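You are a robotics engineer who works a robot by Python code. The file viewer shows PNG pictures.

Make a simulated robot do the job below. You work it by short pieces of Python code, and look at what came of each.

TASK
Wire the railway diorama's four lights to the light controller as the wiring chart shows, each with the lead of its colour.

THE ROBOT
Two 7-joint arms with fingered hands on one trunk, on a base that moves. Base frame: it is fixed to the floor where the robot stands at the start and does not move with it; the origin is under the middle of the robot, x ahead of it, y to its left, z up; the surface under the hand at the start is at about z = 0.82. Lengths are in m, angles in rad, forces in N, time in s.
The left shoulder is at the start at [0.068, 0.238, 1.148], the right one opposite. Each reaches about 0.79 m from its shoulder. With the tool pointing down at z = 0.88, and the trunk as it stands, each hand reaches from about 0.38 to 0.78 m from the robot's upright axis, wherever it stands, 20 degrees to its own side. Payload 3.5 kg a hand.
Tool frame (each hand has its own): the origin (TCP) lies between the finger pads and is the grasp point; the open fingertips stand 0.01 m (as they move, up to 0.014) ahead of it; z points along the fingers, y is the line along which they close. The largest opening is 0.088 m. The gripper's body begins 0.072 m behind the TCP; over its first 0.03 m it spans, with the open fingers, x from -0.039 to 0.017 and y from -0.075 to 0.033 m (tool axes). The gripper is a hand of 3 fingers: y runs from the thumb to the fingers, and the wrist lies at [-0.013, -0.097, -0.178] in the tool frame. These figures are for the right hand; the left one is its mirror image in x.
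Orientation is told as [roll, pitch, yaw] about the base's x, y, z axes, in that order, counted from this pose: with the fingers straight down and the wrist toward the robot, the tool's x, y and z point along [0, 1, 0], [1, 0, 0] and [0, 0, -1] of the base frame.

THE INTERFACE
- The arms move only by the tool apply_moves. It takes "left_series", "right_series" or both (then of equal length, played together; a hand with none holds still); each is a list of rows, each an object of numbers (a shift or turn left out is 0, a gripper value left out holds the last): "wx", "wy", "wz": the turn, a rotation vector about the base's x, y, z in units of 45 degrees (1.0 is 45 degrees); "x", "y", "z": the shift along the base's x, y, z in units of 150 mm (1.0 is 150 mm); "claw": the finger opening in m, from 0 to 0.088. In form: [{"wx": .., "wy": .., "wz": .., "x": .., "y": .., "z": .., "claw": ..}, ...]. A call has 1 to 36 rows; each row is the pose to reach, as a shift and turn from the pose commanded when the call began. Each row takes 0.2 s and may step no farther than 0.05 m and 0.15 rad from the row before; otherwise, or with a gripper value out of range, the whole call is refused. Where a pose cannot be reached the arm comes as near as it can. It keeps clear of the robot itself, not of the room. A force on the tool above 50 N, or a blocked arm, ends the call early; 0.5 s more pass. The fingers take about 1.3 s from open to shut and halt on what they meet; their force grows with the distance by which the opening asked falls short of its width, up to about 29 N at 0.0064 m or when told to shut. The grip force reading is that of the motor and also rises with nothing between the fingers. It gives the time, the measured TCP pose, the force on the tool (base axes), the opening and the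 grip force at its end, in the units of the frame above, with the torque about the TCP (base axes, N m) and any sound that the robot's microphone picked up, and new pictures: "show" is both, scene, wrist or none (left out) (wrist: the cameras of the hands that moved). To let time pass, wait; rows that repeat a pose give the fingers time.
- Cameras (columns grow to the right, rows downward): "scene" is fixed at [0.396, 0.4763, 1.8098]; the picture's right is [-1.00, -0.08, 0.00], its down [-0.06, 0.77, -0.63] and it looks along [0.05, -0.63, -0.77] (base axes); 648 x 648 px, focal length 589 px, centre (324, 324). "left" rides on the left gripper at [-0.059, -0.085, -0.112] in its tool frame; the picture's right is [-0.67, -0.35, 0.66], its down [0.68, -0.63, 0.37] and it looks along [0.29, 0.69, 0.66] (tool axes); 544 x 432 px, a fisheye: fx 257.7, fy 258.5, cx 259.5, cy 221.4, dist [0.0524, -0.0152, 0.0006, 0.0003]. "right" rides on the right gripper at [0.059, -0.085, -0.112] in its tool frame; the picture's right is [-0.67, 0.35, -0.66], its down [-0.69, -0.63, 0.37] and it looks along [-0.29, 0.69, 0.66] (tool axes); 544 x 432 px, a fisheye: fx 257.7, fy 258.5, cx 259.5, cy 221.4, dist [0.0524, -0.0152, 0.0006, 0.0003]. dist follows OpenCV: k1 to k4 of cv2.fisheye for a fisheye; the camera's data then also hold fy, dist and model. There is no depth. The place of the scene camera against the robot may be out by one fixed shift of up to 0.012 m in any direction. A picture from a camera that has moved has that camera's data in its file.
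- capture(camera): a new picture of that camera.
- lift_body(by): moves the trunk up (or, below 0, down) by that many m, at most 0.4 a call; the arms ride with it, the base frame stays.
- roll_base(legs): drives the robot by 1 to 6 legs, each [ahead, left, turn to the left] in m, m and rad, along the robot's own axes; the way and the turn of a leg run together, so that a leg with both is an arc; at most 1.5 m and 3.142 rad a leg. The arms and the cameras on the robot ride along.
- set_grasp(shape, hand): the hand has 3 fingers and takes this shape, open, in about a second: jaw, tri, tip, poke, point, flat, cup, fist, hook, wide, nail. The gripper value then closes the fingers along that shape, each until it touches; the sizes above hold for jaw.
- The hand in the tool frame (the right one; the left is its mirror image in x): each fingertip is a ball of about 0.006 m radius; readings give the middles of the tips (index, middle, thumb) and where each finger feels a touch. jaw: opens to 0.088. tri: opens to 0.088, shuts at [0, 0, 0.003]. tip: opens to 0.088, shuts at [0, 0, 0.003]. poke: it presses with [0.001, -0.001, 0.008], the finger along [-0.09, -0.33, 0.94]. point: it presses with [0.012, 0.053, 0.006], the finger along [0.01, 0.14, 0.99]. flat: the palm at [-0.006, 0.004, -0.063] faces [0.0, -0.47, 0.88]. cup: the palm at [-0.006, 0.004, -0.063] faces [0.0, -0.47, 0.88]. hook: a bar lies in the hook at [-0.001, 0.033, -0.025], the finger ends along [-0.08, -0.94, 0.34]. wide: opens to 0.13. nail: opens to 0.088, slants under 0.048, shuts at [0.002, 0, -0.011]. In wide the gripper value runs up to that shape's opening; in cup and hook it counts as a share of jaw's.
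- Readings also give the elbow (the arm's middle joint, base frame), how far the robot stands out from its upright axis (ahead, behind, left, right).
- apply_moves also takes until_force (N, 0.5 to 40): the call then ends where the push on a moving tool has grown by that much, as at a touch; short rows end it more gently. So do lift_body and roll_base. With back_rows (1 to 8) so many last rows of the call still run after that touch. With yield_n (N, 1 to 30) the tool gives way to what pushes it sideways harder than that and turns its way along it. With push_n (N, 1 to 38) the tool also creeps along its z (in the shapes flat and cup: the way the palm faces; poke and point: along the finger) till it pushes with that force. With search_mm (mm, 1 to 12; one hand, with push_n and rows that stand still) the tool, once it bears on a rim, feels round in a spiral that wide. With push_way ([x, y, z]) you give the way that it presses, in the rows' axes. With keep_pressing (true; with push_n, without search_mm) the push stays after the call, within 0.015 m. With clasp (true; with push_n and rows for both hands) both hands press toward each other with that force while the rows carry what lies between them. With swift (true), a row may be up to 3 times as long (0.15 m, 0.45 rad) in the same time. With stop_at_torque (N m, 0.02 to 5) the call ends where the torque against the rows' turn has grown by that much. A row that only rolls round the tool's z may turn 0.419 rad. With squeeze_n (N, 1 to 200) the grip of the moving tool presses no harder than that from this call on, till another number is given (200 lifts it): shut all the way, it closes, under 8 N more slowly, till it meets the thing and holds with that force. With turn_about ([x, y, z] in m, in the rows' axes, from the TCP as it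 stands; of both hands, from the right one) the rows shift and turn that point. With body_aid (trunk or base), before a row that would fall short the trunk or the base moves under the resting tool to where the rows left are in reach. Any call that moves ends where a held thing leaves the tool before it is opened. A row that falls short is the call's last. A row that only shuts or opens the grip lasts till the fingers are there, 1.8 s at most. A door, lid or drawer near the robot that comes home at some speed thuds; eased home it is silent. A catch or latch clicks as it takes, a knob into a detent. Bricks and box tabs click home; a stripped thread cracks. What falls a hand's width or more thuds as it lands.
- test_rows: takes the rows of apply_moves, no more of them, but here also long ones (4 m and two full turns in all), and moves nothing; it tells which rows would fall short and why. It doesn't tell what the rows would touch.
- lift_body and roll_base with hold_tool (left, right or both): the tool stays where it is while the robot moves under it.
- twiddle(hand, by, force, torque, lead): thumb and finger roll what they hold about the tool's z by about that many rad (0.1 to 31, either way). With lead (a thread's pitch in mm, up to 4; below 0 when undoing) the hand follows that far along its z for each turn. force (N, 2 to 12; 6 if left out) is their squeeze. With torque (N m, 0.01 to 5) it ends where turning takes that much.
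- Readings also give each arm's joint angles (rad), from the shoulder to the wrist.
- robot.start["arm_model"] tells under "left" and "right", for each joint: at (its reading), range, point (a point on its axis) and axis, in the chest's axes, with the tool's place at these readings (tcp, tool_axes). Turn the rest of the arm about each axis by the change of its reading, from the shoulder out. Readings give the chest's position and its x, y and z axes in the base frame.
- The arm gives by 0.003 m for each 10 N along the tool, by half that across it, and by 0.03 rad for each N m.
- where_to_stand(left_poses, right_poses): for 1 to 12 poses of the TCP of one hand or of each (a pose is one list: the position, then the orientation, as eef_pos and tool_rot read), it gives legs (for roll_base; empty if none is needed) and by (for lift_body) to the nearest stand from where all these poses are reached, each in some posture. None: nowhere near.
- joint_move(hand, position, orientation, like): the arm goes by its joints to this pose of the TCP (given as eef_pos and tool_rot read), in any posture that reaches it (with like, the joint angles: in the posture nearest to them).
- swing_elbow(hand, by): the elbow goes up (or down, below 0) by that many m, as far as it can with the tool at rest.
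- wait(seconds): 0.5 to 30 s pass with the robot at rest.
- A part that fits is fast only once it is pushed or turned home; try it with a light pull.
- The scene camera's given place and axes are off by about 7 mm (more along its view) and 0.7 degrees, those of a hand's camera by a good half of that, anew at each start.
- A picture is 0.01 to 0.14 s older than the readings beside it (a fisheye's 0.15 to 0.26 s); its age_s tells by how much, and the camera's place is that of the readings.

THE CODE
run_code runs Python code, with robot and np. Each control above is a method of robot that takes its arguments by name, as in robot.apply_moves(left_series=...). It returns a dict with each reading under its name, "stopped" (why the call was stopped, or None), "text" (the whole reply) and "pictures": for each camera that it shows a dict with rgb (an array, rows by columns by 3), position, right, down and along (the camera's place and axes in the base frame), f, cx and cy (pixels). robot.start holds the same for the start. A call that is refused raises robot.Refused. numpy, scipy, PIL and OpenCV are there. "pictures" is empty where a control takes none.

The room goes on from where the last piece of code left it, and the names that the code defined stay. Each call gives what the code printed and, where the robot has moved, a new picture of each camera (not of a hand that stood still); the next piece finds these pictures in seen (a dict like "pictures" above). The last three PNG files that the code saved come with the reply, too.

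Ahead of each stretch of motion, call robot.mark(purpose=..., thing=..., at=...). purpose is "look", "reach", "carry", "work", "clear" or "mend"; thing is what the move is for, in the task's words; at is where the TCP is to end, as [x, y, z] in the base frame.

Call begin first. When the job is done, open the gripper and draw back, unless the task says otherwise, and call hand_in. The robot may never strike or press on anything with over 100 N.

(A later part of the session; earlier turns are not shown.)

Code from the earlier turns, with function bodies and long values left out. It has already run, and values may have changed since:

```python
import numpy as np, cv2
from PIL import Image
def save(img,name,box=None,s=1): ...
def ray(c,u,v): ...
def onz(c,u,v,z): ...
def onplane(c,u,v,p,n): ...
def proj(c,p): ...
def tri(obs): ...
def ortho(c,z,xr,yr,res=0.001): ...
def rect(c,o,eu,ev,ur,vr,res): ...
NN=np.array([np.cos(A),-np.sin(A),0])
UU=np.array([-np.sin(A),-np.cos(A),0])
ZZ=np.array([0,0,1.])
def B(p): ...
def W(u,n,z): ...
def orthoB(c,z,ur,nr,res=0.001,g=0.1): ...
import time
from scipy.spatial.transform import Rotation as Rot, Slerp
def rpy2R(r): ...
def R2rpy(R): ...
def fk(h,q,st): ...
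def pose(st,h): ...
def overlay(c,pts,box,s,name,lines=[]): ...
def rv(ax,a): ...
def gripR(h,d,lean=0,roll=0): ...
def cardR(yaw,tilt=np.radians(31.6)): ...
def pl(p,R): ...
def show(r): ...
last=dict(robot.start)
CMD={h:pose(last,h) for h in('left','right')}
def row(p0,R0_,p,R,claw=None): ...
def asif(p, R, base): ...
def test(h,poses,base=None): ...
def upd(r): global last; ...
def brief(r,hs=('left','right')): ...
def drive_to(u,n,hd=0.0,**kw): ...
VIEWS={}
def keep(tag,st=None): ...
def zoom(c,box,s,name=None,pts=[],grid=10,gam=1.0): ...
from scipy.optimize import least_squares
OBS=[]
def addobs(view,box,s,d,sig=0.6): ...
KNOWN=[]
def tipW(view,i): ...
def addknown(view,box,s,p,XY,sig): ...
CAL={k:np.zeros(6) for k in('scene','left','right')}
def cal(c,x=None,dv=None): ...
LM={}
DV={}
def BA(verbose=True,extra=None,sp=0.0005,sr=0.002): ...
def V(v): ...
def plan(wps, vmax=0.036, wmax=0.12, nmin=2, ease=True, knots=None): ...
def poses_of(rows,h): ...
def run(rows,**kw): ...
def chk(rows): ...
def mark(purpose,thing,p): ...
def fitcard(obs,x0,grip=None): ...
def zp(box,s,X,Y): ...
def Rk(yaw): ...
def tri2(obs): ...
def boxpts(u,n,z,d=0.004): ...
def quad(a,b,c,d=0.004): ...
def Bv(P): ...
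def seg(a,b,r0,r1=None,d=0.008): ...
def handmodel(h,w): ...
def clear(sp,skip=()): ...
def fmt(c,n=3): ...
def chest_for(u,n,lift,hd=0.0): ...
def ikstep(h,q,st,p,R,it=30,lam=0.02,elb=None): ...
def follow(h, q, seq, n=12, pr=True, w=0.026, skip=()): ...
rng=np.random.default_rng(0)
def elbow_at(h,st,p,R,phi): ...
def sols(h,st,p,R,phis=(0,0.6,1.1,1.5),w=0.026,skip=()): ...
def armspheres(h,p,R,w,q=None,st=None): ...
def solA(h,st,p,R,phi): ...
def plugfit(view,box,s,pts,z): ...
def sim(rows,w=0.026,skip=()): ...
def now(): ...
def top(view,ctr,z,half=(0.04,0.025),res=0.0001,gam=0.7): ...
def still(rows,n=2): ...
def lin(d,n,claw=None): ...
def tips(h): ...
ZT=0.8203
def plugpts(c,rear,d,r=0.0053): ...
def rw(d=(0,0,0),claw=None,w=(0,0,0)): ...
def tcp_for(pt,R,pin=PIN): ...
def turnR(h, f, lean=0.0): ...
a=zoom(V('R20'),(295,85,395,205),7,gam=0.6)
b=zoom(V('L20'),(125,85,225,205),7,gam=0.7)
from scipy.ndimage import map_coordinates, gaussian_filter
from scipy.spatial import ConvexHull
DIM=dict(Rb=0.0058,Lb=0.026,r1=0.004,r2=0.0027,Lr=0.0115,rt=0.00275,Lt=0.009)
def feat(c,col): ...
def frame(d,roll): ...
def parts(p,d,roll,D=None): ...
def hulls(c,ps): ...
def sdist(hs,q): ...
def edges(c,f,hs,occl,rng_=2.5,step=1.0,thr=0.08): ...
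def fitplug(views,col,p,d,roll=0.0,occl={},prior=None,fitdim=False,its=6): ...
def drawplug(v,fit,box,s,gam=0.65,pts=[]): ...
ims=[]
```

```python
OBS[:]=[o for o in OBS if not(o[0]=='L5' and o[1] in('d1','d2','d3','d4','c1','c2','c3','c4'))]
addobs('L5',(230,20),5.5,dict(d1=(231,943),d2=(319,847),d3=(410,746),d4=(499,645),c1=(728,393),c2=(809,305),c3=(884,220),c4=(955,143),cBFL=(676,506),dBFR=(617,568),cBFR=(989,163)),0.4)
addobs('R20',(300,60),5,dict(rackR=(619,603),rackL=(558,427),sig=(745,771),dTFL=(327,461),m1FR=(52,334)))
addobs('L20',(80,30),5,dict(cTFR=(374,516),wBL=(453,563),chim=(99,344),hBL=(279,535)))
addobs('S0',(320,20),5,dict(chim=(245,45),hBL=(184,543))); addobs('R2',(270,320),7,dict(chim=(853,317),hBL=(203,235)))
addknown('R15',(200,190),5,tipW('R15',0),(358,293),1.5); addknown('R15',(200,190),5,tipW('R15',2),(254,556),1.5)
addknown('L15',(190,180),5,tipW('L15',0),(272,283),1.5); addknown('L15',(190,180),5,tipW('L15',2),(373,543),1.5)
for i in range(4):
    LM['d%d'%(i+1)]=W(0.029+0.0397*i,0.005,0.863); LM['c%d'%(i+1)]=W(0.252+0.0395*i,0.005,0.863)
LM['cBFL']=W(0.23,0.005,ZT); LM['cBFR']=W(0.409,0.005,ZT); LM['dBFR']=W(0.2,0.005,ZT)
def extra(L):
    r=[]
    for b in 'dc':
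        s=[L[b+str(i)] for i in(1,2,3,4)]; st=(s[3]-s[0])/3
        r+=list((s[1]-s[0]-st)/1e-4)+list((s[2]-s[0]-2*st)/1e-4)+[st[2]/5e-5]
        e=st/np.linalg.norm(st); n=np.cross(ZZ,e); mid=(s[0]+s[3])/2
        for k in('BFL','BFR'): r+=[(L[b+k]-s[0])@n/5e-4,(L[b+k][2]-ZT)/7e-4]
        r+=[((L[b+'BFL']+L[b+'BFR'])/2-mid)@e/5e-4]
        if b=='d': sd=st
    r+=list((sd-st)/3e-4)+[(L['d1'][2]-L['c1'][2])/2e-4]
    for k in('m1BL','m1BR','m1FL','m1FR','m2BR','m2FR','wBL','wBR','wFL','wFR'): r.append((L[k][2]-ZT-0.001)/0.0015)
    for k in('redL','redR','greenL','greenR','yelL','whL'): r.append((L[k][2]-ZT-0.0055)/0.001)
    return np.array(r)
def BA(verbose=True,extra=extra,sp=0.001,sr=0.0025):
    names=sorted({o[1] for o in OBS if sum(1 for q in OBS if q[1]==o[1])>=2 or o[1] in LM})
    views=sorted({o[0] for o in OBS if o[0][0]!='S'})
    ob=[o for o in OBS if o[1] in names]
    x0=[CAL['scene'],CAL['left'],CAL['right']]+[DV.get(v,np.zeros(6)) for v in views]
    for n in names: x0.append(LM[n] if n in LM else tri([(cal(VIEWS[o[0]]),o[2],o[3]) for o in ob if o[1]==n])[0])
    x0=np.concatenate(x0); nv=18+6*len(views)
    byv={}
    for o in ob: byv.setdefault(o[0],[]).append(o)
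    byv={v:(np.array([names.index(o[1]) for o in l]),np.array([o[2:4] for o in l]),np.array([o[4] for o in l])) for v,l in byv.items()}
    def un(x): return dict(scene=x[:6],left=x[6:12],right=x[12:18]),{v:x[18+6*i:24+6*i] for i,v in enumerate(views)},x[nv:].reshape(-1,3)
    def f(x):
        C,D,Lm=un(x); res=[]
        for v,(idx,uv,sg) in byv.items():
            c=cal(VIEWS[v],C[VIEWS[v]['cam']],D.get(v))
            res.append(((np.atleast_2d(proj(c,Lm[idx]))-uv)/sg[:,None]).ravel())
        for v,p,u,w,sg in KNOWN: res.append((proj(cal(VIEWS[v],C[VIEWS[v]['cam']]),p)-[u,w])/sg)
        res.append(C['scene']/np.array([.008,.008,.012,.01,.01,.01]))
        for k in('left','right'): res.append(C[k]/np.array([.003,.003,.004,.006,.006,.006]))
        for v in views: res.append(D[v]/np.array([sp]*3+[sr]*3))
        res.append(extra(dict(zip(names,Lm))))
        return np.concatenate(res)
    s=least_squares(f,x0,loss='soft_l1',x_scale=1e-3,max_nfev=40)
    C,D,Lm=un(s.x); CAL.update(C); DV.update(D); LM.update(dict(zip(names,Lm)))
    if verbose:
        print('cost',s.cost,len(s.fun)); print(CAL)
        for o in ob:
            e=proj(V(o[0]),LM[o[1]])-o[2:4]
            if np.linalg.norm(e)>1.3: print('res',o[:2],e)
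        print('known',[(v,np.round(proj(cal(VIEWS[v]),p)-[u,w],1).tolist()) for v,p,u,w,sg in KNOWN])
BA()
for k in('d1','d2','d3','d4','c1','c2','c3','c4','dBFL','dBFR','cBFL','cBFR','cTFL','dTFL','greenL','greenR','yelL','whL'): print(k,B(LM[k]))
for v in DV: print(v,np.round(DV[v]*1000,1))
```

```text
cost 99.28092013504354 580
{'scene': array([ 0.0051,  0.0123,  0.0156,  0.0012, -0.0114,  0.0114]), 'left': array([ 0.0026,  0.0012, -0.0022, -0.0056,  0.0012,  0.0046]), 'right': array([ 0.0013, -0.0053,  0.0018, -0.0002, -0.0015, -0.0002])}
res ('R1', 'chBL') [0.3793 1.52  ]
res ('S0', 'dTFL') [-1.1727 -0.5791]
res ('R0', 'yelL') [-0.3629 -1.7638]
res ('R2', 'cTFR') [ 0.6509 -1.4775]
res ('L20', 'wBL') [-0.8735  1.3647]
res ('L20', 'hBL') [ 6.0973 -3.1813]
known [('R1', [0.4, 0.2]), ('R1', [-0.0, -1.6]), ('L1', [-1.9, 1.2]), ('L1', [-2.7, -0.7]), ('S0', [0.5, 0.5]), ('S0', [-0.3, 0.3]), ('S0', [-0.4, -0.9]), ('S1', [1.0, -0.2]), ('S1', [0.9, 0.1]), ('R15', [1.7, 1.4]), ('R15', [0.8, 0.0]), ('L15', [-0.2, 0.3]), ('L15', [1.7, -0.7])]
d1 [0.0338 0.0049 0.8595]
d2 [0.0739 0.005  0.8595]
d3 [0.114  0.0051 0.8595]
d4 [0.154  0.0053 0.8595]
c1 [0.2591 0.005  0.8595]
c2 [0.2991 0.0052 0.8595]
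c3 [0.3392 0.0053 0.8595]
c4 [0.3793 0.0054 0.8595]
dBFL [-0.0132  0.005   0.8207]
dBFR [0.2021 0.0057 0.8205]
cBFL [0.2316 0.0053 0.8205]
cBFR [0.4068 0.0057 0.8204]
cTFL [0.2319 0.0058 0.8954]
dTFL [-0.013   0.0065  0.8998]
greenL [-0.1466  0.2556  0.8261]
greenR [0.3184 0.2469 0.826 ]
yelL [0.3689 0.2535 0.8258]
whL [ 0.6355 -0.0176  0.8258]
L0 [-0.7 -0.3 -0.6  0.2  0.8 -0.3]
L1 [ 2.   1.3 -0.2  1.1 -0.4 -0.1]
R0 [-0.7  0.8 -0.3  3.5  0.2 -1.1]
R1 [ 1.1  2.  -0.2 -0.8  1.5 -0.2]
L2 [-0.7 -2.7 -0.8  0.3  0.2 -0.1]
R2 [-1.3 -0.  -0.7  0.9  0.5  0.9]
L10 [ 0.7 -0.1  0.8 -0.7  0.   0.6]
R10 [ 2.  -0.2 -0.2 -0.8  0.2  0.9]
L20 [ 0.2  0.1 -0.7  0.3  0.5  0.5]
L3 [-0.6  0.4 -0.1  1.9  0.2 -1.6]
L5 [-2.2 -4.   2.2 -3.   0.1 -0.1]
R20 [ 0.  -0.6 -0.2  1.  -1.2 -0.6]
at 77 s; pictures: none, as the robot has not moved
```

```python
OBS[:]=[o for o in OBS if not(o[0]=='L20' and o[1]=='hBL')]
OCC={'R':[[zp((220,230),6,*p) for p in[(150,420),(152,295),(182,262),(225,252),(272,265),(298,308),(298,425)]],[zp((220,230),6,*p) for p in[(368,450),(396,350),(446,270),(700,270),(700,450)]]],
     'L':[[zp((100,210),5.5,*p) for p in[(801,425),(802,332),(827,290),(870,278),(916,290),(940,338),(940,425)]],[zp((100,210),5.5,*p) for p in[(729,440),(719,370),(694,280),(500,280),(500,440)]]]}
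BOX={'R':(222,238,302,308),'L':(218,222,298,292)}
def toolof(v):
    c=VIEWS[v]; dv=DV.get(v,np.zeros(6)); return c['tcp']+dv[:3],Rot.from_rotvec(dv[3:]).as_matrix()@c['R']
HELD={}
def pinch(h):
    t=last[h+'_touch']; return (np.array(t[0])+np.array(t[2]))/2
def inhand(v,col,pin=None,sig=0.0012,init=None,pr=True):
    h=VIEWS[v]['cam']; tp,R=toolof(v); pin=pinch(h) if pin is None else pin; sg=-1 if h=='right' else 1
    pw=tp+R@pin
    if init is None: d=R@np.array([sg,0,0.]); p=pw-0.007*d
    else: p=tp+R@init[0]; d=R@init[1]
    def prior(p,d,r):
        e=(pw-p)-((pw-p)@d)*d; return np.r_[e/sig,(R.T@d)[1:]/0.25]
    best=None
    for roll in(0,0.5):
        ft=fitplug([v],col,p,d,roll,{v:OCC[v[0]]},prior)
        if best is None or ft[5]<best[5]: best=ft
    ft=best; pt=R.T@(ft[0]-tp); dt=R.T@ft[1]; HELD[h]=(pt,dt)
    if pr: print(v,'rear',pt*1000,'dir',dt,'tip',(pt+dt*0.0342)*1000,'roll %.2f rms %.2f n %d'%(ft[2],ft[5],len(ft[4][v])),'| B dir',[round(ft[1]@e,3) for e in(UU,NN,ZZ)],'B tip',B(ft[0]+ft[1]*0.0342))
    return ft
fR=inhand('R20','red'); fL=inhand('L20','red')
a=drawplug('R20',fR,BOX['R'],8); b=drawplug('L20',fL,BOX['L'],8)
c=drawplug('L20',fR,(165,90,215,134),12.8); d=drawplug('R20',fL,(300,92,350,136),12.8)
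Image.fromarray(np.vstack([np.hstack([a,b]),np.hstack([c,d])])).save('a.png')
for v in('R17','R18','R19'): inhand(v,'red')
for v in('L17','L18','L19'): inhand(v,'red')
```

```text
R20 rear [ 9.0962  0.7079 -4.9105] dir [-0.9939  0.0663 -0.0878] tip [-24.8962   2.9738  -7.9137] roll 0.38 rms 1.01 n 122 | B dir [np.float64(-0.064), np.float64(0.994), np.float64(0.091)] B tip [ 0.2895 -0.0487  0.8939]
L20 rear [-14.2057  -7.6625 -15.8785] dir [ 0.9975 -0.0333 -0.0627] tip [ 19.9081  -8.8007 -18.0219] roll 0.31 rms 1.59 n 92 | B dir [np.float64(-0.036), np.float64(0.997), np.float64(0.063)] B tip [ 0.0185 -0.0552  0.9009]
R17 rear [10.7484 -1.3124 -9.8587] dir [-0.9815  0.0217  0.1903] tip [-22.8181  -0.5686  -3.3491] roll 0.25 rms 1.27 n 104 | B dir [np.float64(0.998), np.float64(0.049), np.float64(-0.039)] B tip [0.0761 0.2142 0.8253]
R18 rear [ 9.0292 -1.6493 -8.517 ] dir [-0.9964  0.0619  0.0571] tip [-25.0492   0.4683  -6.5633] roll -0.15 rms 1.01 n 116 | B dir [np.float64(0.99), np.float64(0.108), np.float64(0.087)] B tip [0.077  0.2152 0.8559]
R19 rear [ 7.6505 -2.2129 -6.3703] dir [-0.9962  0.0612 -0.0622] tip [-26.4191  -0.1214  -8.4973] roll 0.18 rms 0.96 n 124 | B dir [np.float64(0.996), np.float64(0.064), np.float64(0.054)] B tip [0.0875 0.1708 1.139 ]
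L17 rear [-13.2449  -1.9493 -11.2987] dir [0.9907 0.0362 0.1308] tip [20.6387 -0.712  -6.8251] roll -0.01 rms 1.03 n 123 | B dir [np.float64(-0.997), np.float64(0.073), np.float64(-0.017)] B tip [-0.3913  0.2173  0.8252]
L18 rear [-15.9286  -7.2104 -20.9382] dir [ 0.9989 -0.0318  0.0344] tip [ 18.2339  -8.2972 -19.7626] roll 0.37 rms 1.76 n 84 | B dir [np.float64(-0.997), np.float64(0.008), np.float64(0.081)] B tip [-0.3904  0.2084  0.8643]
L19 rear [-14.9141  -4.0889 -13.683 ] dir [ 0.9849 -0.149  -0.0876] tip [ 18.7712  -9.1842 -16.68  ] roll 0.88 rms 1.66 n 107 | B dir [np.float64(-0.985), np.float64(-0.146), np.float64(0.092)] B tip [-0.3515  0.1608  1.1475]
at 77 s; pictures: a.png
```

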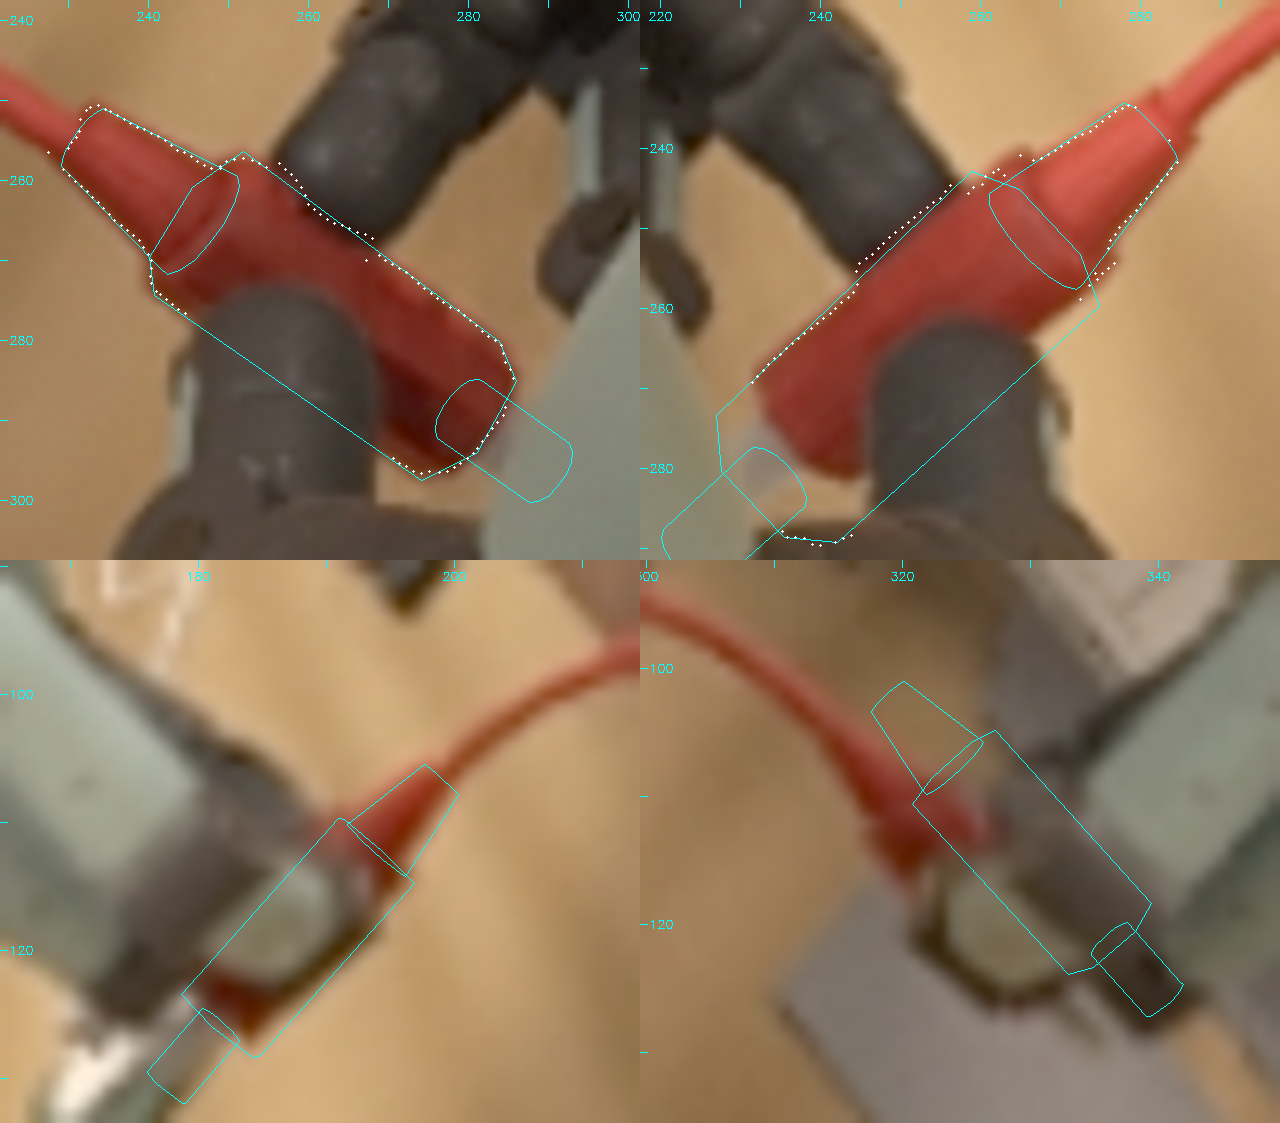

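```python
OCC['L'].append([zp((100,210),5.5,*p) for p in[(720,415),(940,408),(940,500),(720,500)]])
OCC['R'].append([zp((220,230),6,*p) for p in[(150,410),(380,422),(380,500),(150,500)]])
def fitplug(views,col,p,d,roll=0.0,occl={},prior=None,its=6,pts=[]):
    cs={v:V(v) for v in views}; fs={v:feat(cs[v],col) for v in views}; p=np.array(p,float); d=np.array(d,float)/np.linalg.norm(d)
    D=dict(DIM); bias=0.0
    for it in range(its):
        E={v:edges(cs[v],fs[v],hulls(cs[v],parts(p,d,roll,D)[:2]),occl.get(v,[]),4.0 if it<2 else 2.0) for v in views}
        e1,e2=frame(d,0)
        def un(x):
            dd=d+x[3]*e1+x[4]*e2; return p+x[:3]*0.001,dd/np.linalg.norm(dd),roll+x[5]
        def fn(x):
            a=un(x); r_=[(sdist(hulls(cs[v],parts(*a)[:2]),E[v])-x[6])/1.0 for v in views if len(E[v])]
            r_+=[(proj(V(v),a[0]+s*a[1])-np.array(uv))/sg for v,s,uv,sg in pts]
            return np.concatenate(r_+[prior(*a),x[5:6]/0.5,x[6:7]/0.3])
        s=least_squares(fn,np.r_[np.zeros(6),bias],loss='soft_l1',x_scale=np.r_[1,1,1,.03,.03,.2,.3])
        p,d,roll=un(s.x); bias=s.x[6]
    return p,d,roll,D,E,np.sqrt(np.mean(s.fun**2))
def inhand(v,col,pin=None,sig=0.0005,init=None,pr=True,pts=[]):
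    h=VIEWS[v]['cam']; tp,R=toolof(v); pin=pinch(h) if pin is None else np.array(pin); sg=-1 if h=='right' else 1
    pw=tp+R@pin
    if init is None: d=R@np.array([sg,0,0.]); p=pw-(0.007 if h=='right' else 0.0105)*d
    else: p=tp+R@init[0]; d=R@init[1]
    ray_=pw-V(v)['position']; ray_/=np.linalg.norm(ray_)
    def prior(p,d,r):
        e=(pw-p)-((pw-p)@d)*d; a=ray_-(ray_@d)*d; a/=np.linalg.norm(a)
        return np.r_[np.ones(4)*(e@a)/sig/2,(e@np.cross(a,d))/0.002,(R.T@d)[1:]/0.25]
    best=None
    for roll in(0,0.5):
        ft=fitplug([v],col,p,d,roll,{v:OCC[v[0]]},prior,pts=pts)
        if best is None or ft[5]<best[5]: best=ft
    ft=best; pt=R.T@(ft[0]-tp); dt=R.T@ft[1]; HELD[h]=(pt,dt)
    if pr: print(v,'rear',np.round(pt*1000,1),'dir',np.round(dt,3),'tip',np.round((pt+dt*0.0342)*1000,1),'roll %.2f rms %.2f n %d'%(ft[2],ft[5],len(ft[4][v])),'| B dir',np.round([ft[1]@e for e in(UU,NN,ZZ)],3),'B tip',B(ft[0]+ft[1]*0.0342))
    return ft
PL=[-0.002,-0.0013,-0.0098]; PR=[0.0024,-0.0013,-0.0087]
for v in('R17','R18','R19'): inhand(v,'red',PR)
for v in('L17','L18','L19'): inhand(v,'red',PL)
fR=inhand('R20','red',PR); fL=inhand('L20','red',PL)
a=drawplug('R20',fR,BOX['R'],8); b=drawplug('L20',fL,BOX['L'],8)
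c=drawplug('L20',fR,(165,90,215,134),12.8); d=drawplug('R20',fL,(300,92,350,136),12.8)
Image.fromarray(np.vstack([np.hstack([a,b]),np.hstack([c,d])])).save('a.png')
```

```text
R17 rear [ 11.   -1.6 -10.2] dir [-0.983  0.01   0.185] tip [-22.6  -1.2  -3.9] roll -0.15 rms 0.62 n 108 | B dir [ 0.999  0.038 -0.032] B tip [0.0758 0.2136 0.8259]
R18 rear [ 9.4 -1.8 -8.8] dir [-0.998  0.05   0.032] tip [-24.7  -0.1  -7.7] roll 0.18 rms 0.51 n 113 | B dir [0.988 0.1   0.114] B tip [0.0766 0.2148 0.857 ]
R19 rear [ 8.4 -3.  -7.4] dir [-0.996  0.06  -0.066] tip [-25.7  -1.   -9.7] roll 0.27 rms 0.54 n 122 | B dir [0.996 0.063 0.057] B tip [0.0868 0.1699 1.1402]
L17 rear [-13.2  -1.8 -11.1] dir [0.992 0.029 0.123] tip [20.7 -0.8 -6.9] roll 0.05 rms 0.49 n 117 | B dir [-0.998  0.066 -0.009] B tip [-0.3914  0.2172  0.8253]
L18 rear [-14.5   0.2 -13. ] dir [0.992 0.091 0.088] tip [ 19.4   3.3 -10. ] roll 0.70 rms 0.66 n 121 | B dir [-0.991  0.13   0.025] B tip [-0.3923  0.22    0.8546]
L19 rear [-14.3  -1.7 -10.9] dir [0.996 0.036 0.082] tip [19.7 -0.5 -8.1] roll -0.04 rms 0.55 n 122 | B dir [-0.996  0.039 -0.078] B tip [-0.3525  0.1695  1.1389]
R20 rear [10.9 -1.8 -8.2] dir [-0.995  0.08  -0.064] tip [-23.1   0.9 -10.4] roll 0.77 rms 0.41 n 118 | B dir [-0.078  0.995  0.067] B tip [ 0.2915 -0.0505  0.8964]
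L20 rear [-13.7  -2.4  -9.9] dir [0.996 0.087 0.011] tip [20.4  0.6 -9.5] roll -0.05 rms 0.63 n 122 | B dir [ 0.085  0.996 -0.01 ] B tip [ 0.0279 -0.0547  0.8924]
at 77 s; pictures: a.png
```

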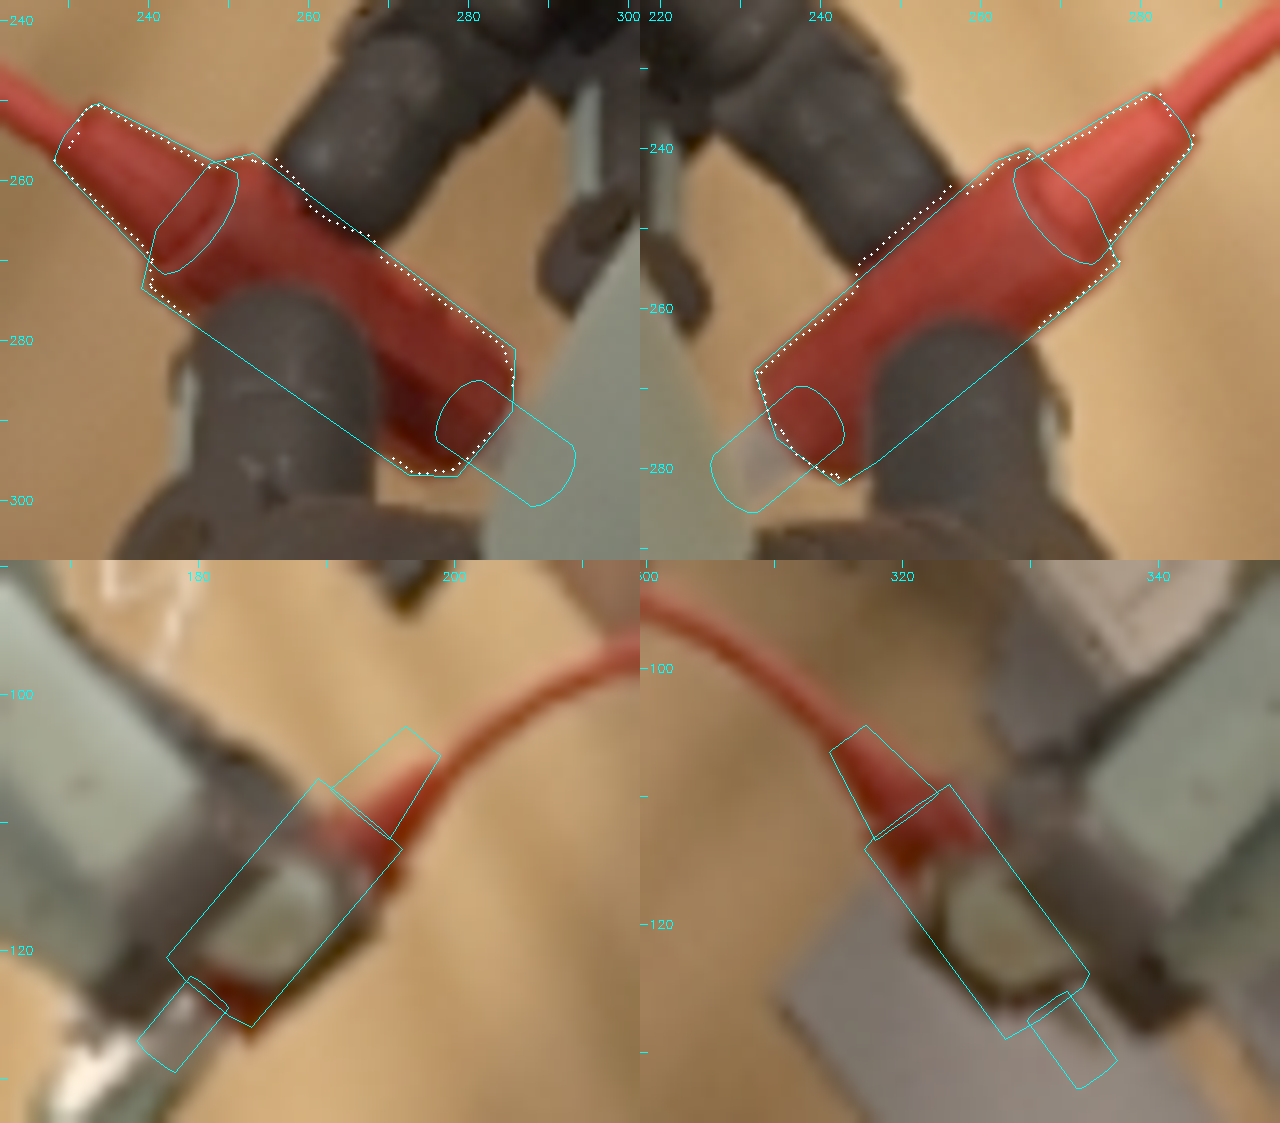

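```python
a=zoom(V('L20'),(140,85,205,140),10,gam=0.6); b=zoom(V('R20'),(310,85,375,140),10,gam=0.6); Image.fromarray(np.hstack([a,b])).save('a.png')
def intool(vcam,vhand,uv,y):
    tp,R=toolof(vhand); p=onplane(V(vcam),*uv,tp+R[:,1]*y,R[:,1]); return np.round(R.T@(p-tp)*1000,1)
for y in(0.01,0.02,0.03):
    print(y,'R PIP',intool('L20','R20',(170.5,126),y),'R MCP',intool('L20','R20',(145,106.5),y),'R prox edge',intool('L20','R20',(158,117.5),y),'| L PIP',intool('R20','L20',(339.5,128),y),'L MCP',intool('R20','L20',(369,112.5),y),'L edge',intool('R20','L20',(352,120.5),y))
```

```text
0.01 R PIP [-23.   10.  -21.8] R MCP [-19.5  10.  -65.5] R prox edge [-22.5  10.  -42.7] | L PIP [ 17.4  10.  -20.3] L MCP [ 21.6  10.  -64.7] L edge [ 18.2  10.  -40.2]
0.02 R PIP [-20.5  20.  -24.3] R MCP [-17.2  20.  -66.7] R prox edge [-20.   20.  -44.6] | L PIP [ 15.1  20.  -23.1] L MCP [ 19.1  20.  -66.1] L edge [ 15.9  20.  -42.4]
0.03 R PIP [-18.   30.  -26.8] R MCP [-14.8  30.  -67.9] R prox edge [-17.6  30.  -46.4] | L PIP [ 12.7  30.  -25.9] L MCP [ 16.7  30.  -67.6] L edge [ 13.5  30.  -44.6]
at 77 s; pictures: a.png
```

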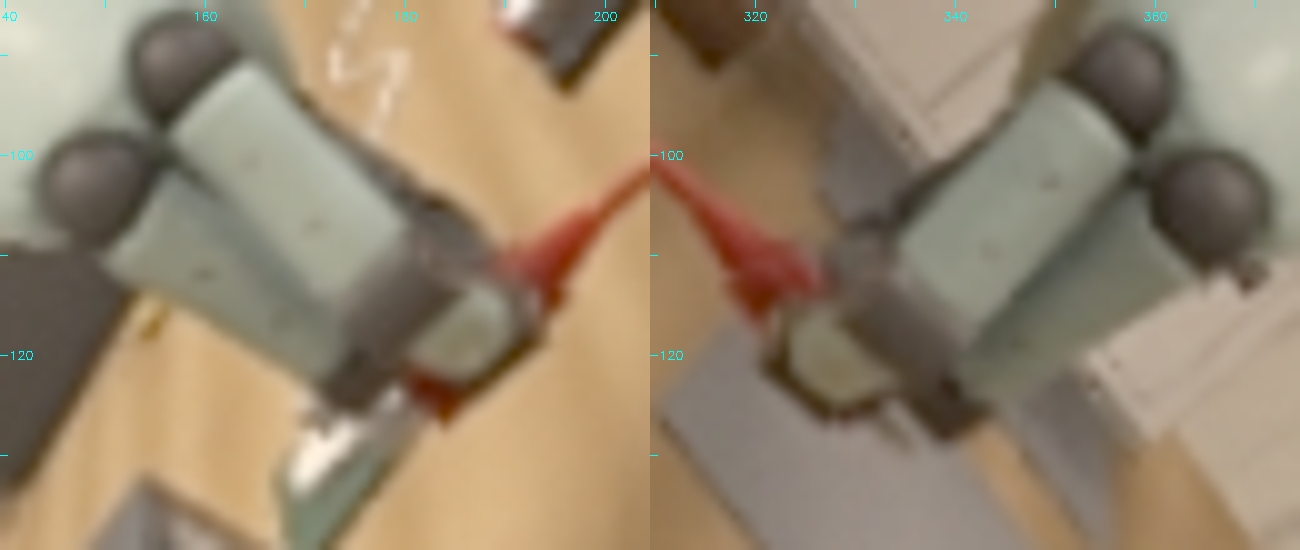

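```python
HELD['right']=(np.array([0.0095,0.0,-0.0058]),np.array([-0.994,0.07,-0.08]))
LT=0.0342
def align(a,b):
    a=a/np.linalg.norm(a); b=b/np.linalg.norm(b); ax=np.cross(a,b); s=np.linalg.norm(ax)
    return np.eye(3) if s<1e-9 else rv(ax,np.arctan2(s,a@b))
def aim(h,v,sock,gap,gain=1.0):
    # target pose, in the frame of the present readings, that puts the tip 'gap' before the socket
    tp,R=toolof(v); pt,dt=HELD[h]; dt=dt/np.linalg.norm(dt)
    dR=Rot.from_rotvec(gain*Rot.from_matrix(align(R@dt,NN)).as_rotvec()).as_matrix(); R2=dR@R
    p2=LM[sock]-gap*NN-R2@(pt+LT*dt)
    return CMD[h][0]+(p2-tp),dR@CMD[h][1]
pL,RL=aim('left','L20','d1',0.007); pR,RR=aim('right','R20','c2',0.007); print(B(pL),B(pR),R2rpy(RL),R2rpy(RR))
rows=plan({'left':[(pL-0.02*NN+0.004*ZZ,RL,None),(pL,RL,None)],'right':[(pR-0.02*NN+0.004*ZZ,RR,None),(pR,RR,None)]},vmax=0.012)
sim(rows,0.011); r=run(rows); tips('left'); tips('right')
```

```text
[ 0.0352 -0.0226  0.8504] [ 0.2992 -0.0272  0.8531] [ 0.011  -0.0034 -1.7162] [ 0.0814 -0.0011  1.2694]
left q [ 1.57  0.94 -1.74  1.82  1.99 -0.54 -0.4 ] err 0.0000 elb [-0.288 -0.135  1.165] path fing/dio 2 end fing/dio 2 palm/dio 6 flange/dio 37
right q [ 0.65  0.88 -0.44  1.75  2.07 -1.69 -0.33] err 0.0000 elb [ 0.542 -0.252  0.985] path fing/ctl 4 end fing/ctl 4 palm/ctl 9 flange/ctl 36
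t 79.2 stopped: None | base [ 0.096  -0.4696] -0.003 chest [-0.0084, -0.0954, 1.146]
  left B [ 0.0361 -0.0225  0.8521] rot [0.014, -0.005, -1.714] F [0.3, 0.1, -0.8] T [0.02, -0.01, 0.0] w 0.0061 g 14.1 elb [-0.2897 -0.1342  1.169 ] q [1.583, 0.955, -1.738, 1.852, 1.958, -0.539, -0.358]
  right B [ 0.2967 -0.0261  0.8535] rot [0.082, -0.001, 1.273] F [-0.9, -0.1, 0.3] T [0.0, 0.02, -0.01] w 0.0039 g 13.5 elb [ 0.5451 -0.2534  0.9863] q [0.642, 0.887, -0.436, 1.777, 2.072, -1.691, -0.311]
  >> left joints allow a turn about the tool's z of: [4.014, 0.0]
  >> right joints allow a turn about the tool's z of: [2.094, -3.84]
   left tips [[-0.0028, 0.0066, -0.0108], [0.0082, -0.0018, -0.0493], [-0.0019, -0.0115, -0.0113]] touch [[-0.0025, 0.0032, -0.0081], None, [-0.002, -0.0071, -0.0104]]
   right tips [[0.0035, 0.006, -0.0099], [-0.0066, -0.0021, -0.0487], [0.0028, -0.011, -0.0111]] touch [[0.0025, 0.0036, -0.0097], None, [0.0011, -0.007, -0.0078]]
at 79 s; pictures: scene, right, left
```

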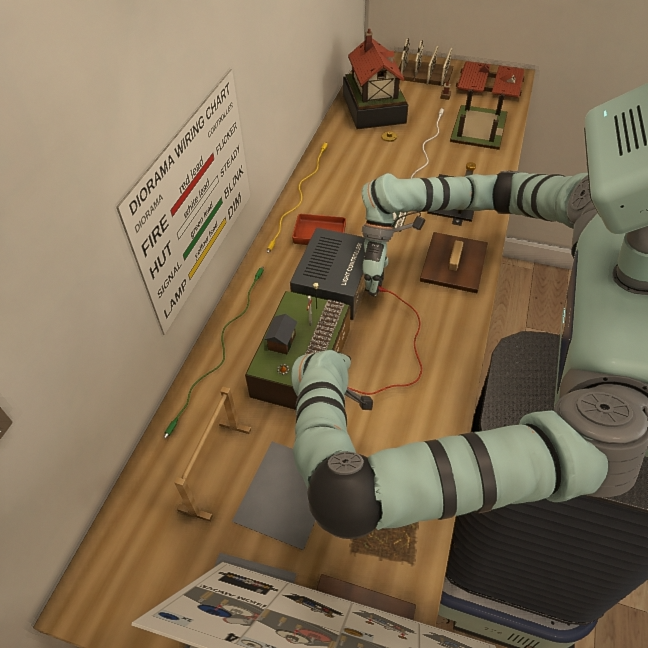

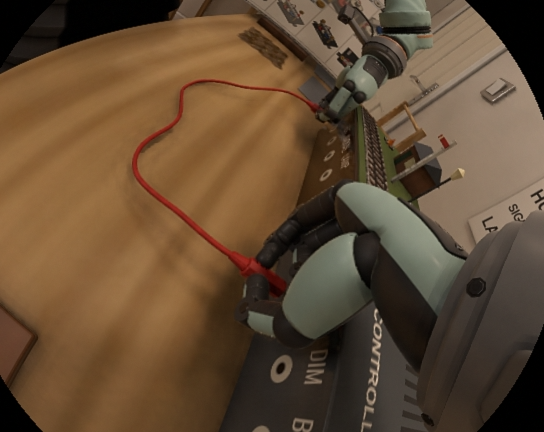

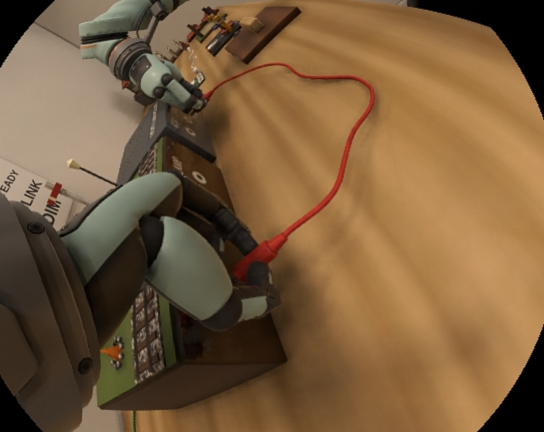

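```python
keep('21')
SK=['d1','d2','d3','d4','c1','c2','c3','c4']
zoom(V('R21'),(290,85,400,205),9,'a.png',[LM[k] for k in SK[:3]+['dBFL']],gam=0.55)
zoom(V('L21'),(145,70,245,200),9,'b.png',[LM[k] for k in SK[3:]+['cBFL','dBFR','cBFR']],gam=0.6)
a=zoom(V('R21'),(210,240,340,432),5,pts=[LM[k] for k in SK[5:]],gam=0.55); b=zoom(V('L21'),(160,220,300,412),5,pts=[LM[k] for k in('d1','dBFL','dTFL')],gam=0.6); Image.fromarray(np.hstack([a,b])).save('c.png')
```

```text
at 79 s; pictures: a.png, b.png, c.png
```

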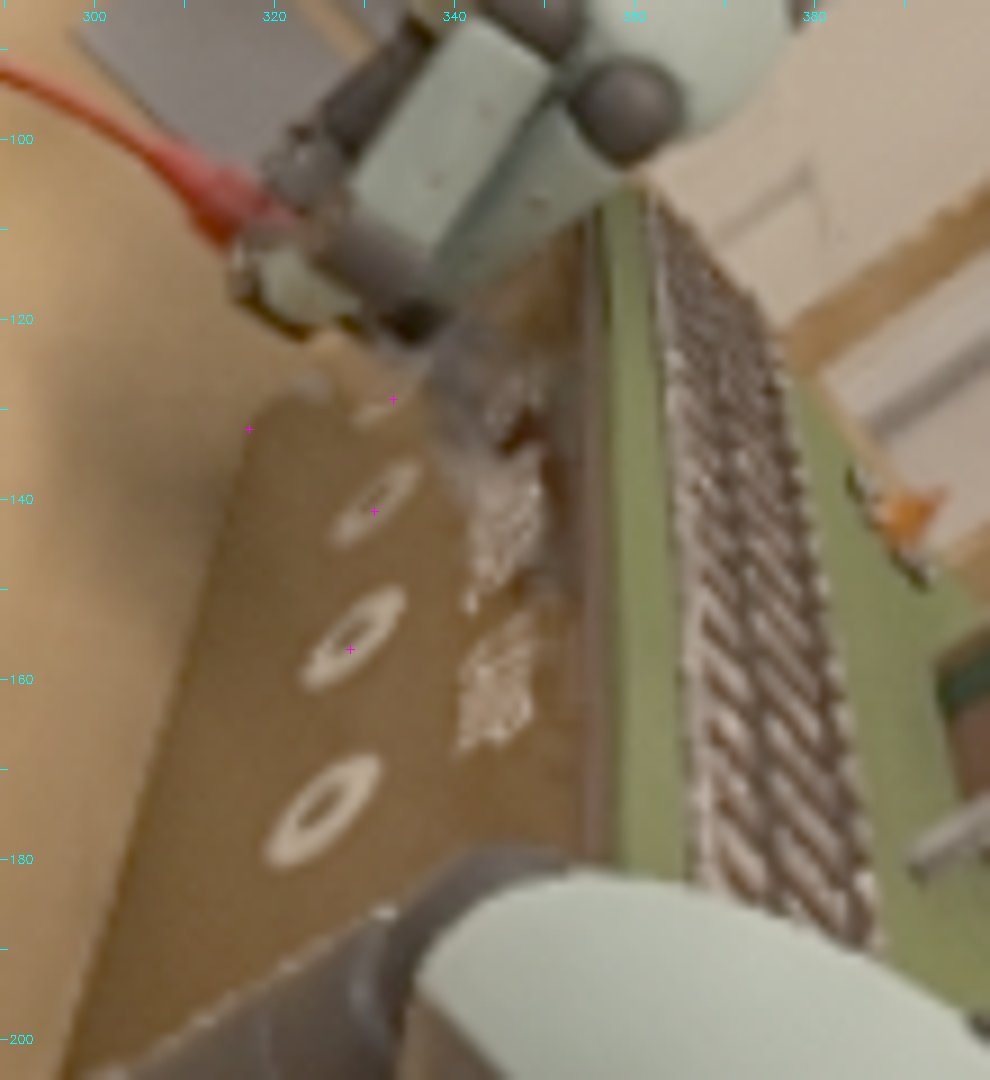

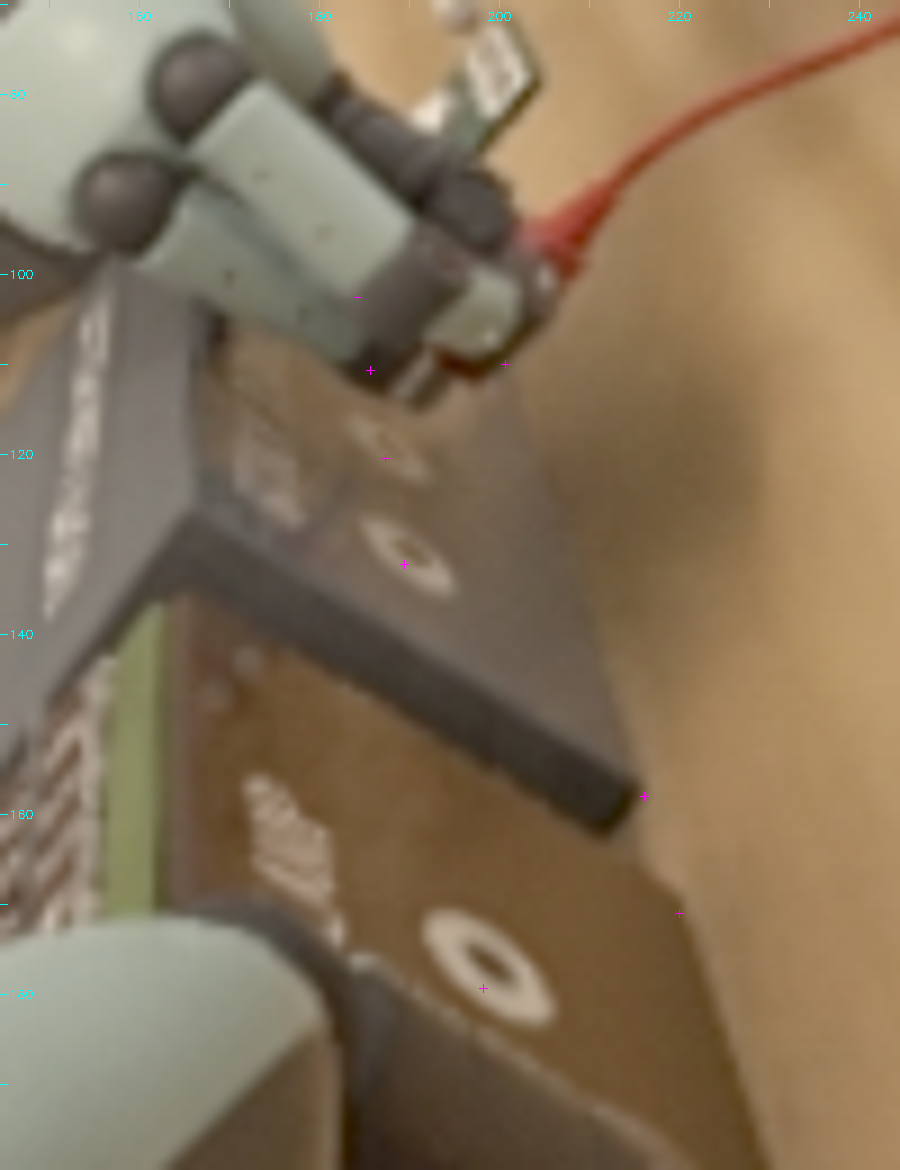

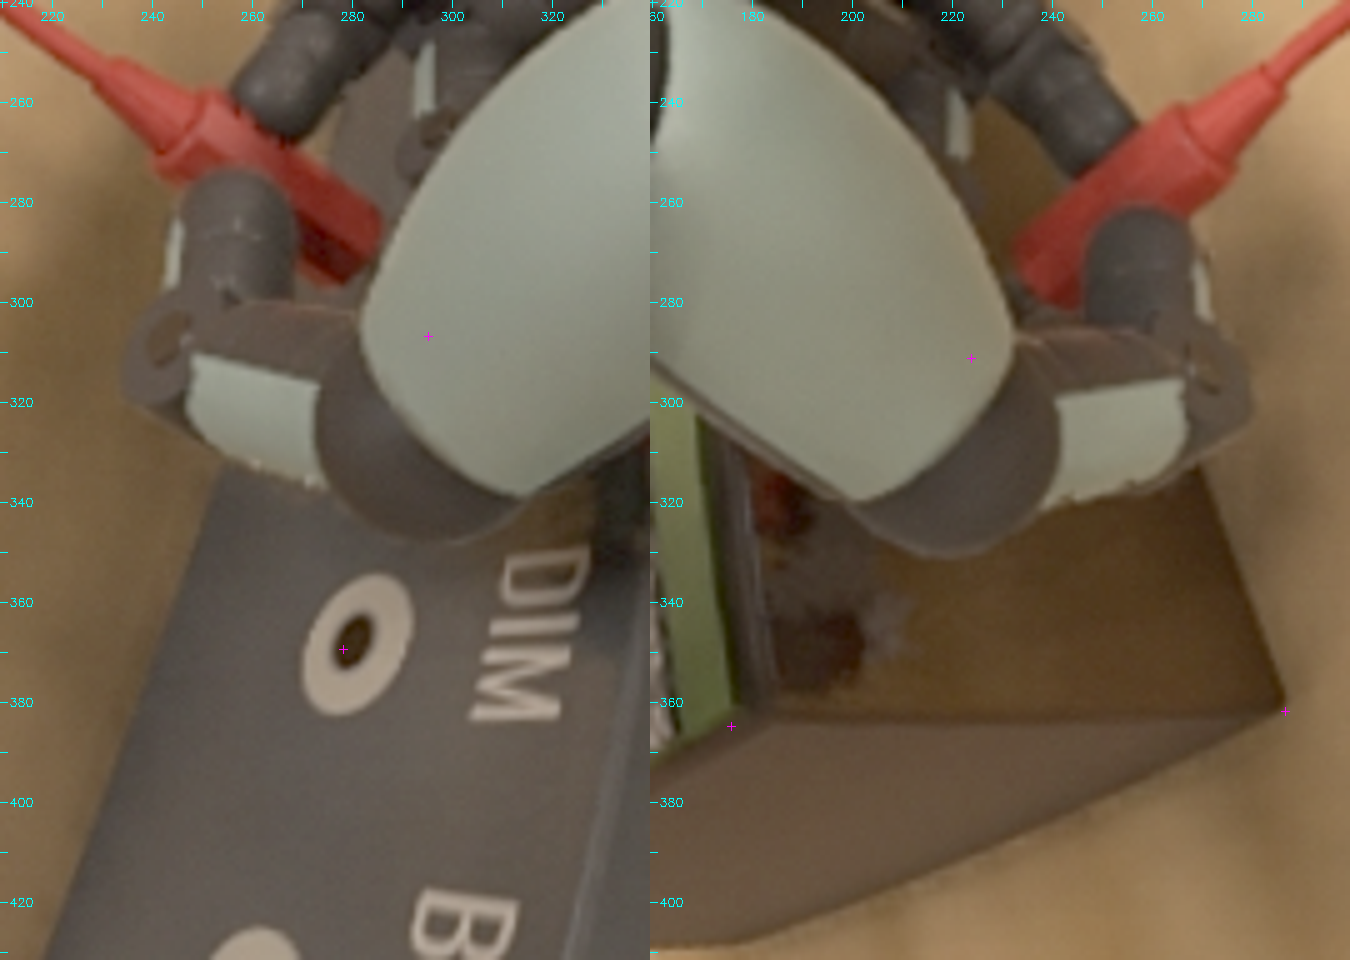

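```python
def findrings(v,thr=0.72,pr=True,skip=()):
    c=V(v); out={}; res=0.00025; H=0.018
    g=np.arange(-0.0125,0.0125+1e-9,res); X,Y=np.meshgrid(g,g); rr=np.hypot(X,Y); T0=((rr<0.009)&(rr>0.0031)).astype(np.float32)
    for k in SK:
        if k in skip: continue
        p=LM[k]; uv=proj(c,p)
        if not(12<uv[0]<532 and 12<uv[1]<420): continue
        J=np.array([proj(c,p+0.001*UU)-uv,proj(c,p-0.001*ZZ)-uv]).T*res/0.001   # px per template cell
        Ci=np.linalg.inv(J.T@J)*0.8**2; kk=np.arange(-25,26); KX,KY=np.meshgrid(kk,kk); Q=np.stack([KX,KY],-1)
        K=np.exp(-0.5*np.einsum('...i,ij,...j',Q,np.linalg.inv(Ci),Q)); T=cv2.filter2D(T0,-1,(K/K.sum()).astype(np.float32),borderType=cv2.BORDER_CONSTANT)
        im=rect(c,p,UU,ZZ,(-H,H+1e-9),(-H-1e-9,H),res).astype(np.float32)[...,2]
        m=cv2.matchTemplate(im,T,cv2.TM_CCOEFF_NORMED); j,i=np.unravel_index(m.argmax(),m.shape)
        du=-H+(i+(len(g)-1)/2)*res; dz=H-(j+(len(g)-1)/2)*res
        if m.max()>thr and 0<i<m.shape[1]-1 and 0<j<m.shape[0]-1: out[k]=proj(c,p+du*UU+dz*ZZ)
        if pr and m.max()>0.6: print(v,k,'score %.2f'%m.max(),'du %.1f dz %.1f'%(du*1000,dz*1000),np.round(proj(c,p+du*UU+dz*ZZ),1))
    return out
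def userings(v,**kw):
    o=findrings(v,**kw); OBS[:]=[x for x in OBS if not(x[0]==v and x[1] in o)]
    for k,uv in o.items(): OBS.append((v,k,uv[0],uv[1],0.25))
for v in('R20','L20','R21','L21'): userings(v,thr=0.8)
addobs('L21',(145,70),9,dict(cBFL=(640,785),dBFR=(683,897)),0.7); addobs('L21',(160,220),5,dict(dBFL=(637,708)),0.5)
t=time.time(); BA(); print(time.time()-t)
for k in SK: print(k,B(LM[k]))
for v in('R20','L20','R21','L21'): print(v,np.round(DV[v]*1000,1))
```

```text
R20 d1 score 0.95 du -2.5 dz -1.3 [340.1 176.1]
R20 c2 score 0.67 du 0.8 dz 0.2 [296.3 353.4]
R20 c3 score 0.88 du 0.0 dz 0.2 [280.6 401.5]
L20 c2 score 0.87 du 1.3 dz -0.3 [174.9 167.5]
L20 c3 score 0.95 du -0.5 dz -0.0 [172.8 156.8]
L20 c4 score 0.95 du -1.0 dz -0.3 [171.2 147.4]
R21 d1 score 0.86 du -4.0 dz 0.5 [333.6 127.6]
R21 d2 score 0.91 du -2.5 dz -0.0 [331.2 140.4]
R21 d3 score 0.95 du -2.5 dz 0.5 [328.9 155.3]
R21 d4 score 0.95 du -2.2 dz 0.5 [325.4 174.4]
R21 c3 score 0.86 du -0.7 dz 1.5 [280.3 368. ]
L21 d4 score 0.96 du 5.5 dz -1.8 [198.9 176.9]
L21 c1 score 0.89 du 4.0 dz -1.3 [190.  131.4]
L21 c2 score 0.93 du 5.5 dz -1.0 [187.6 119.3]
cost 90.10671763597001 608
{'scene': array([ 0.0049,  0.0115,  0.0155,  0.0004, -0.0111,  0.0115]), 'left': array([ 0.0027,  0.0012, -0.0022, -0.006 ,  0.0006,  0.0043]), 'right': array([ 0.0012, -0.0052,  0.0019, -0.0003, -0.0014,  0.0005])}
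res ('R1', 'chBL') [0.3368 1.5076]
res ('S0', 'dTFL') [-1.1932 -0.6078]
res ('R0', 'yelL') [-0.3477 -1.7857]
res ('R2', 'cTFR') [ 0.6284 -1.5757]
res ('L20', 'wBL') [-0.7034  1.322 ]
known [('R1', [0.6, 0.1]), ('R1', [0.1, -1.8]), ('L1', [-2.0, 1.1]), ('L1', [-2.7, -0.9]), ('S0', [0.5, 0.5]), ('S0', [-0.3, 0.3]), ('S0', [-0.3, -0.8]), ('S1', [0.9, -0.3]), ('S1', [0.9, 0.1]), ('R15', [1.9, 1.3]), ('R15', [1.1, -0.1]), ('L15', [-0.3, 0.2]), ('L15', [1.5, -0.8])]
17.502009391784668
d1 [0.0337 0.0044 0.8594]
d2 [0.0738 0.0046 0.8594]
d3 [0.1138 0.0047 0.8594]
d4 [0.1539 0.0048 0.8594]
c1 [0.2591 0.0049 0.8594]
c2 [0.2991 0.0051 0.8594]
c3 [0.3391 0.0054 0.8594]
c4 [0.3791 0.0057 0.8594]
R20 [ 0.1 -0.4 -0.1  1.5 -1.4 -0.5]
L20 [-0.1  0.2 -0.7 -0.   0.2  0.7]
R21 [-0.2 -0.6 -1.  -0.2  0.2 -0.8]
L21 [ 0.6  0.1 -0.2 -0.2  0.1  1.3]
at 79 s; pictures: none, as the robot has not moved
```

```python
def offs(h,ft,sock):
    tip=ft[0]+LT*ft[1]; e=tip-LM[sock]; print(h,'tip - socket (u,n,z) mm',np.round([e@UU*1000,e@NN*1000,e[2]*1000],1),'dir',np.round([ft[1]@UU,ft[1]@ZZ],3))
fR=inhand('R21','red',PR); offs('right',fR,'c2'); fL=inhand('L21','red',PL); offs('left',fL,'d1')
fR=inhand('R21','red',PR,sig=0.002,pts=[('L21',-0.0103,zp((145,70),9,607,191),0.3),('L21',LT,zp((145,70),9,410,397),0.3)]); offs('right',fR,'c2')
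fL=inhand('L21','red',PL,sig=0.002,pts=[('R21',-0.0103,zp((290,85),9,153,155),0.3)]); offs('left',fL,'d1')
def sheet(n,fR,fL,sR,sL,name='a.png'):
    R_,L_='R'+n,'L'+n
    a=drawplug(R_,fR,BOX['R'],8,pts=[LM[sR]]); b=drawplug(L_,fL,BOX['L'],8,pts=[LM[sL]])
    def bx(v,ft):
        u,w=proj(V(v),ft[0]+0.017*ft[1]); return (int(u)-25,int(w)-22,int(u)+25,int(w)+22)
    c=drawplug(L_,fR,bx(L_,fR),12.8,pts=[LM[sR]],gam=0.55); d=drawplug(R_,fL,bx(R_,fL),12.8,pts=[LM[sL]],gam=0.5)
    print('boxes',bx(L_,fR),bx(R_,fL))
    Image.fromarray(np.vstack([np.hstack([a,b]),np.hstack([c,d])])).save(name)
sheet('21',fR,fL,'c2','d1')
```

```text
R21 rear [11.8 -1.6 -8.1] dir [-0.994  0.062 -0.087] tip [-22.2   0.5 -11.1] roll -0.17 rms 0.40 n 122 | B dir [0.005 1.    0.005] B tip [ 0.2984 -0.0031  0.8617]
right tip - socket (u,n,z) mm [-0.7 -8.3  2.3] dir [0.005 0.005]
L21 rear [-15.1  -2.   -9.1] dir [ 0.997  0.043 -0.058] tip [ 19.   -0.5 -11.1] roll 0.68 rms 0.51 n 128 | B dir [-0.047  0.996  0.072] B tip [ 0.0336 -0.0032  0.8632]
left tip - socket (u,n,z) mm [-0.1 -7.7  3.8] dir [-0.047  0.072]
R21 rear [11.6 -0.9 -7.1] dir [-0.991  0.028 -0.133] tip [-22.3   0.1 -11.7] roll 0.85 rms 0.48 n 120 | B dir [0.038 0.998 0.052] B tip [ 0.2988 -0.003   0.8623]
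right tip - socket (u,n,z) mm [-0.2 -8.2  2.9] dir [0.038 0.052]
L21 rear [-14.8  -1.4  -8.4] dir [ 0.997  0.032 -0.075] tip [ 19.3  -0.3 -11. ] roll 0.71 rms 0.51 n 128 | B dir [-0.058  0.994  0.089] B tip [ 0.0338 -0.0029  0.8631]
left tip - socket (u,n,z) mm [ 0.1 -7.4  3.7] dir [-0.058  0.089]
boxes (173, 83, 223, 127) (297, 92, 347, 136)
at 79 s; pictures: a.png
```

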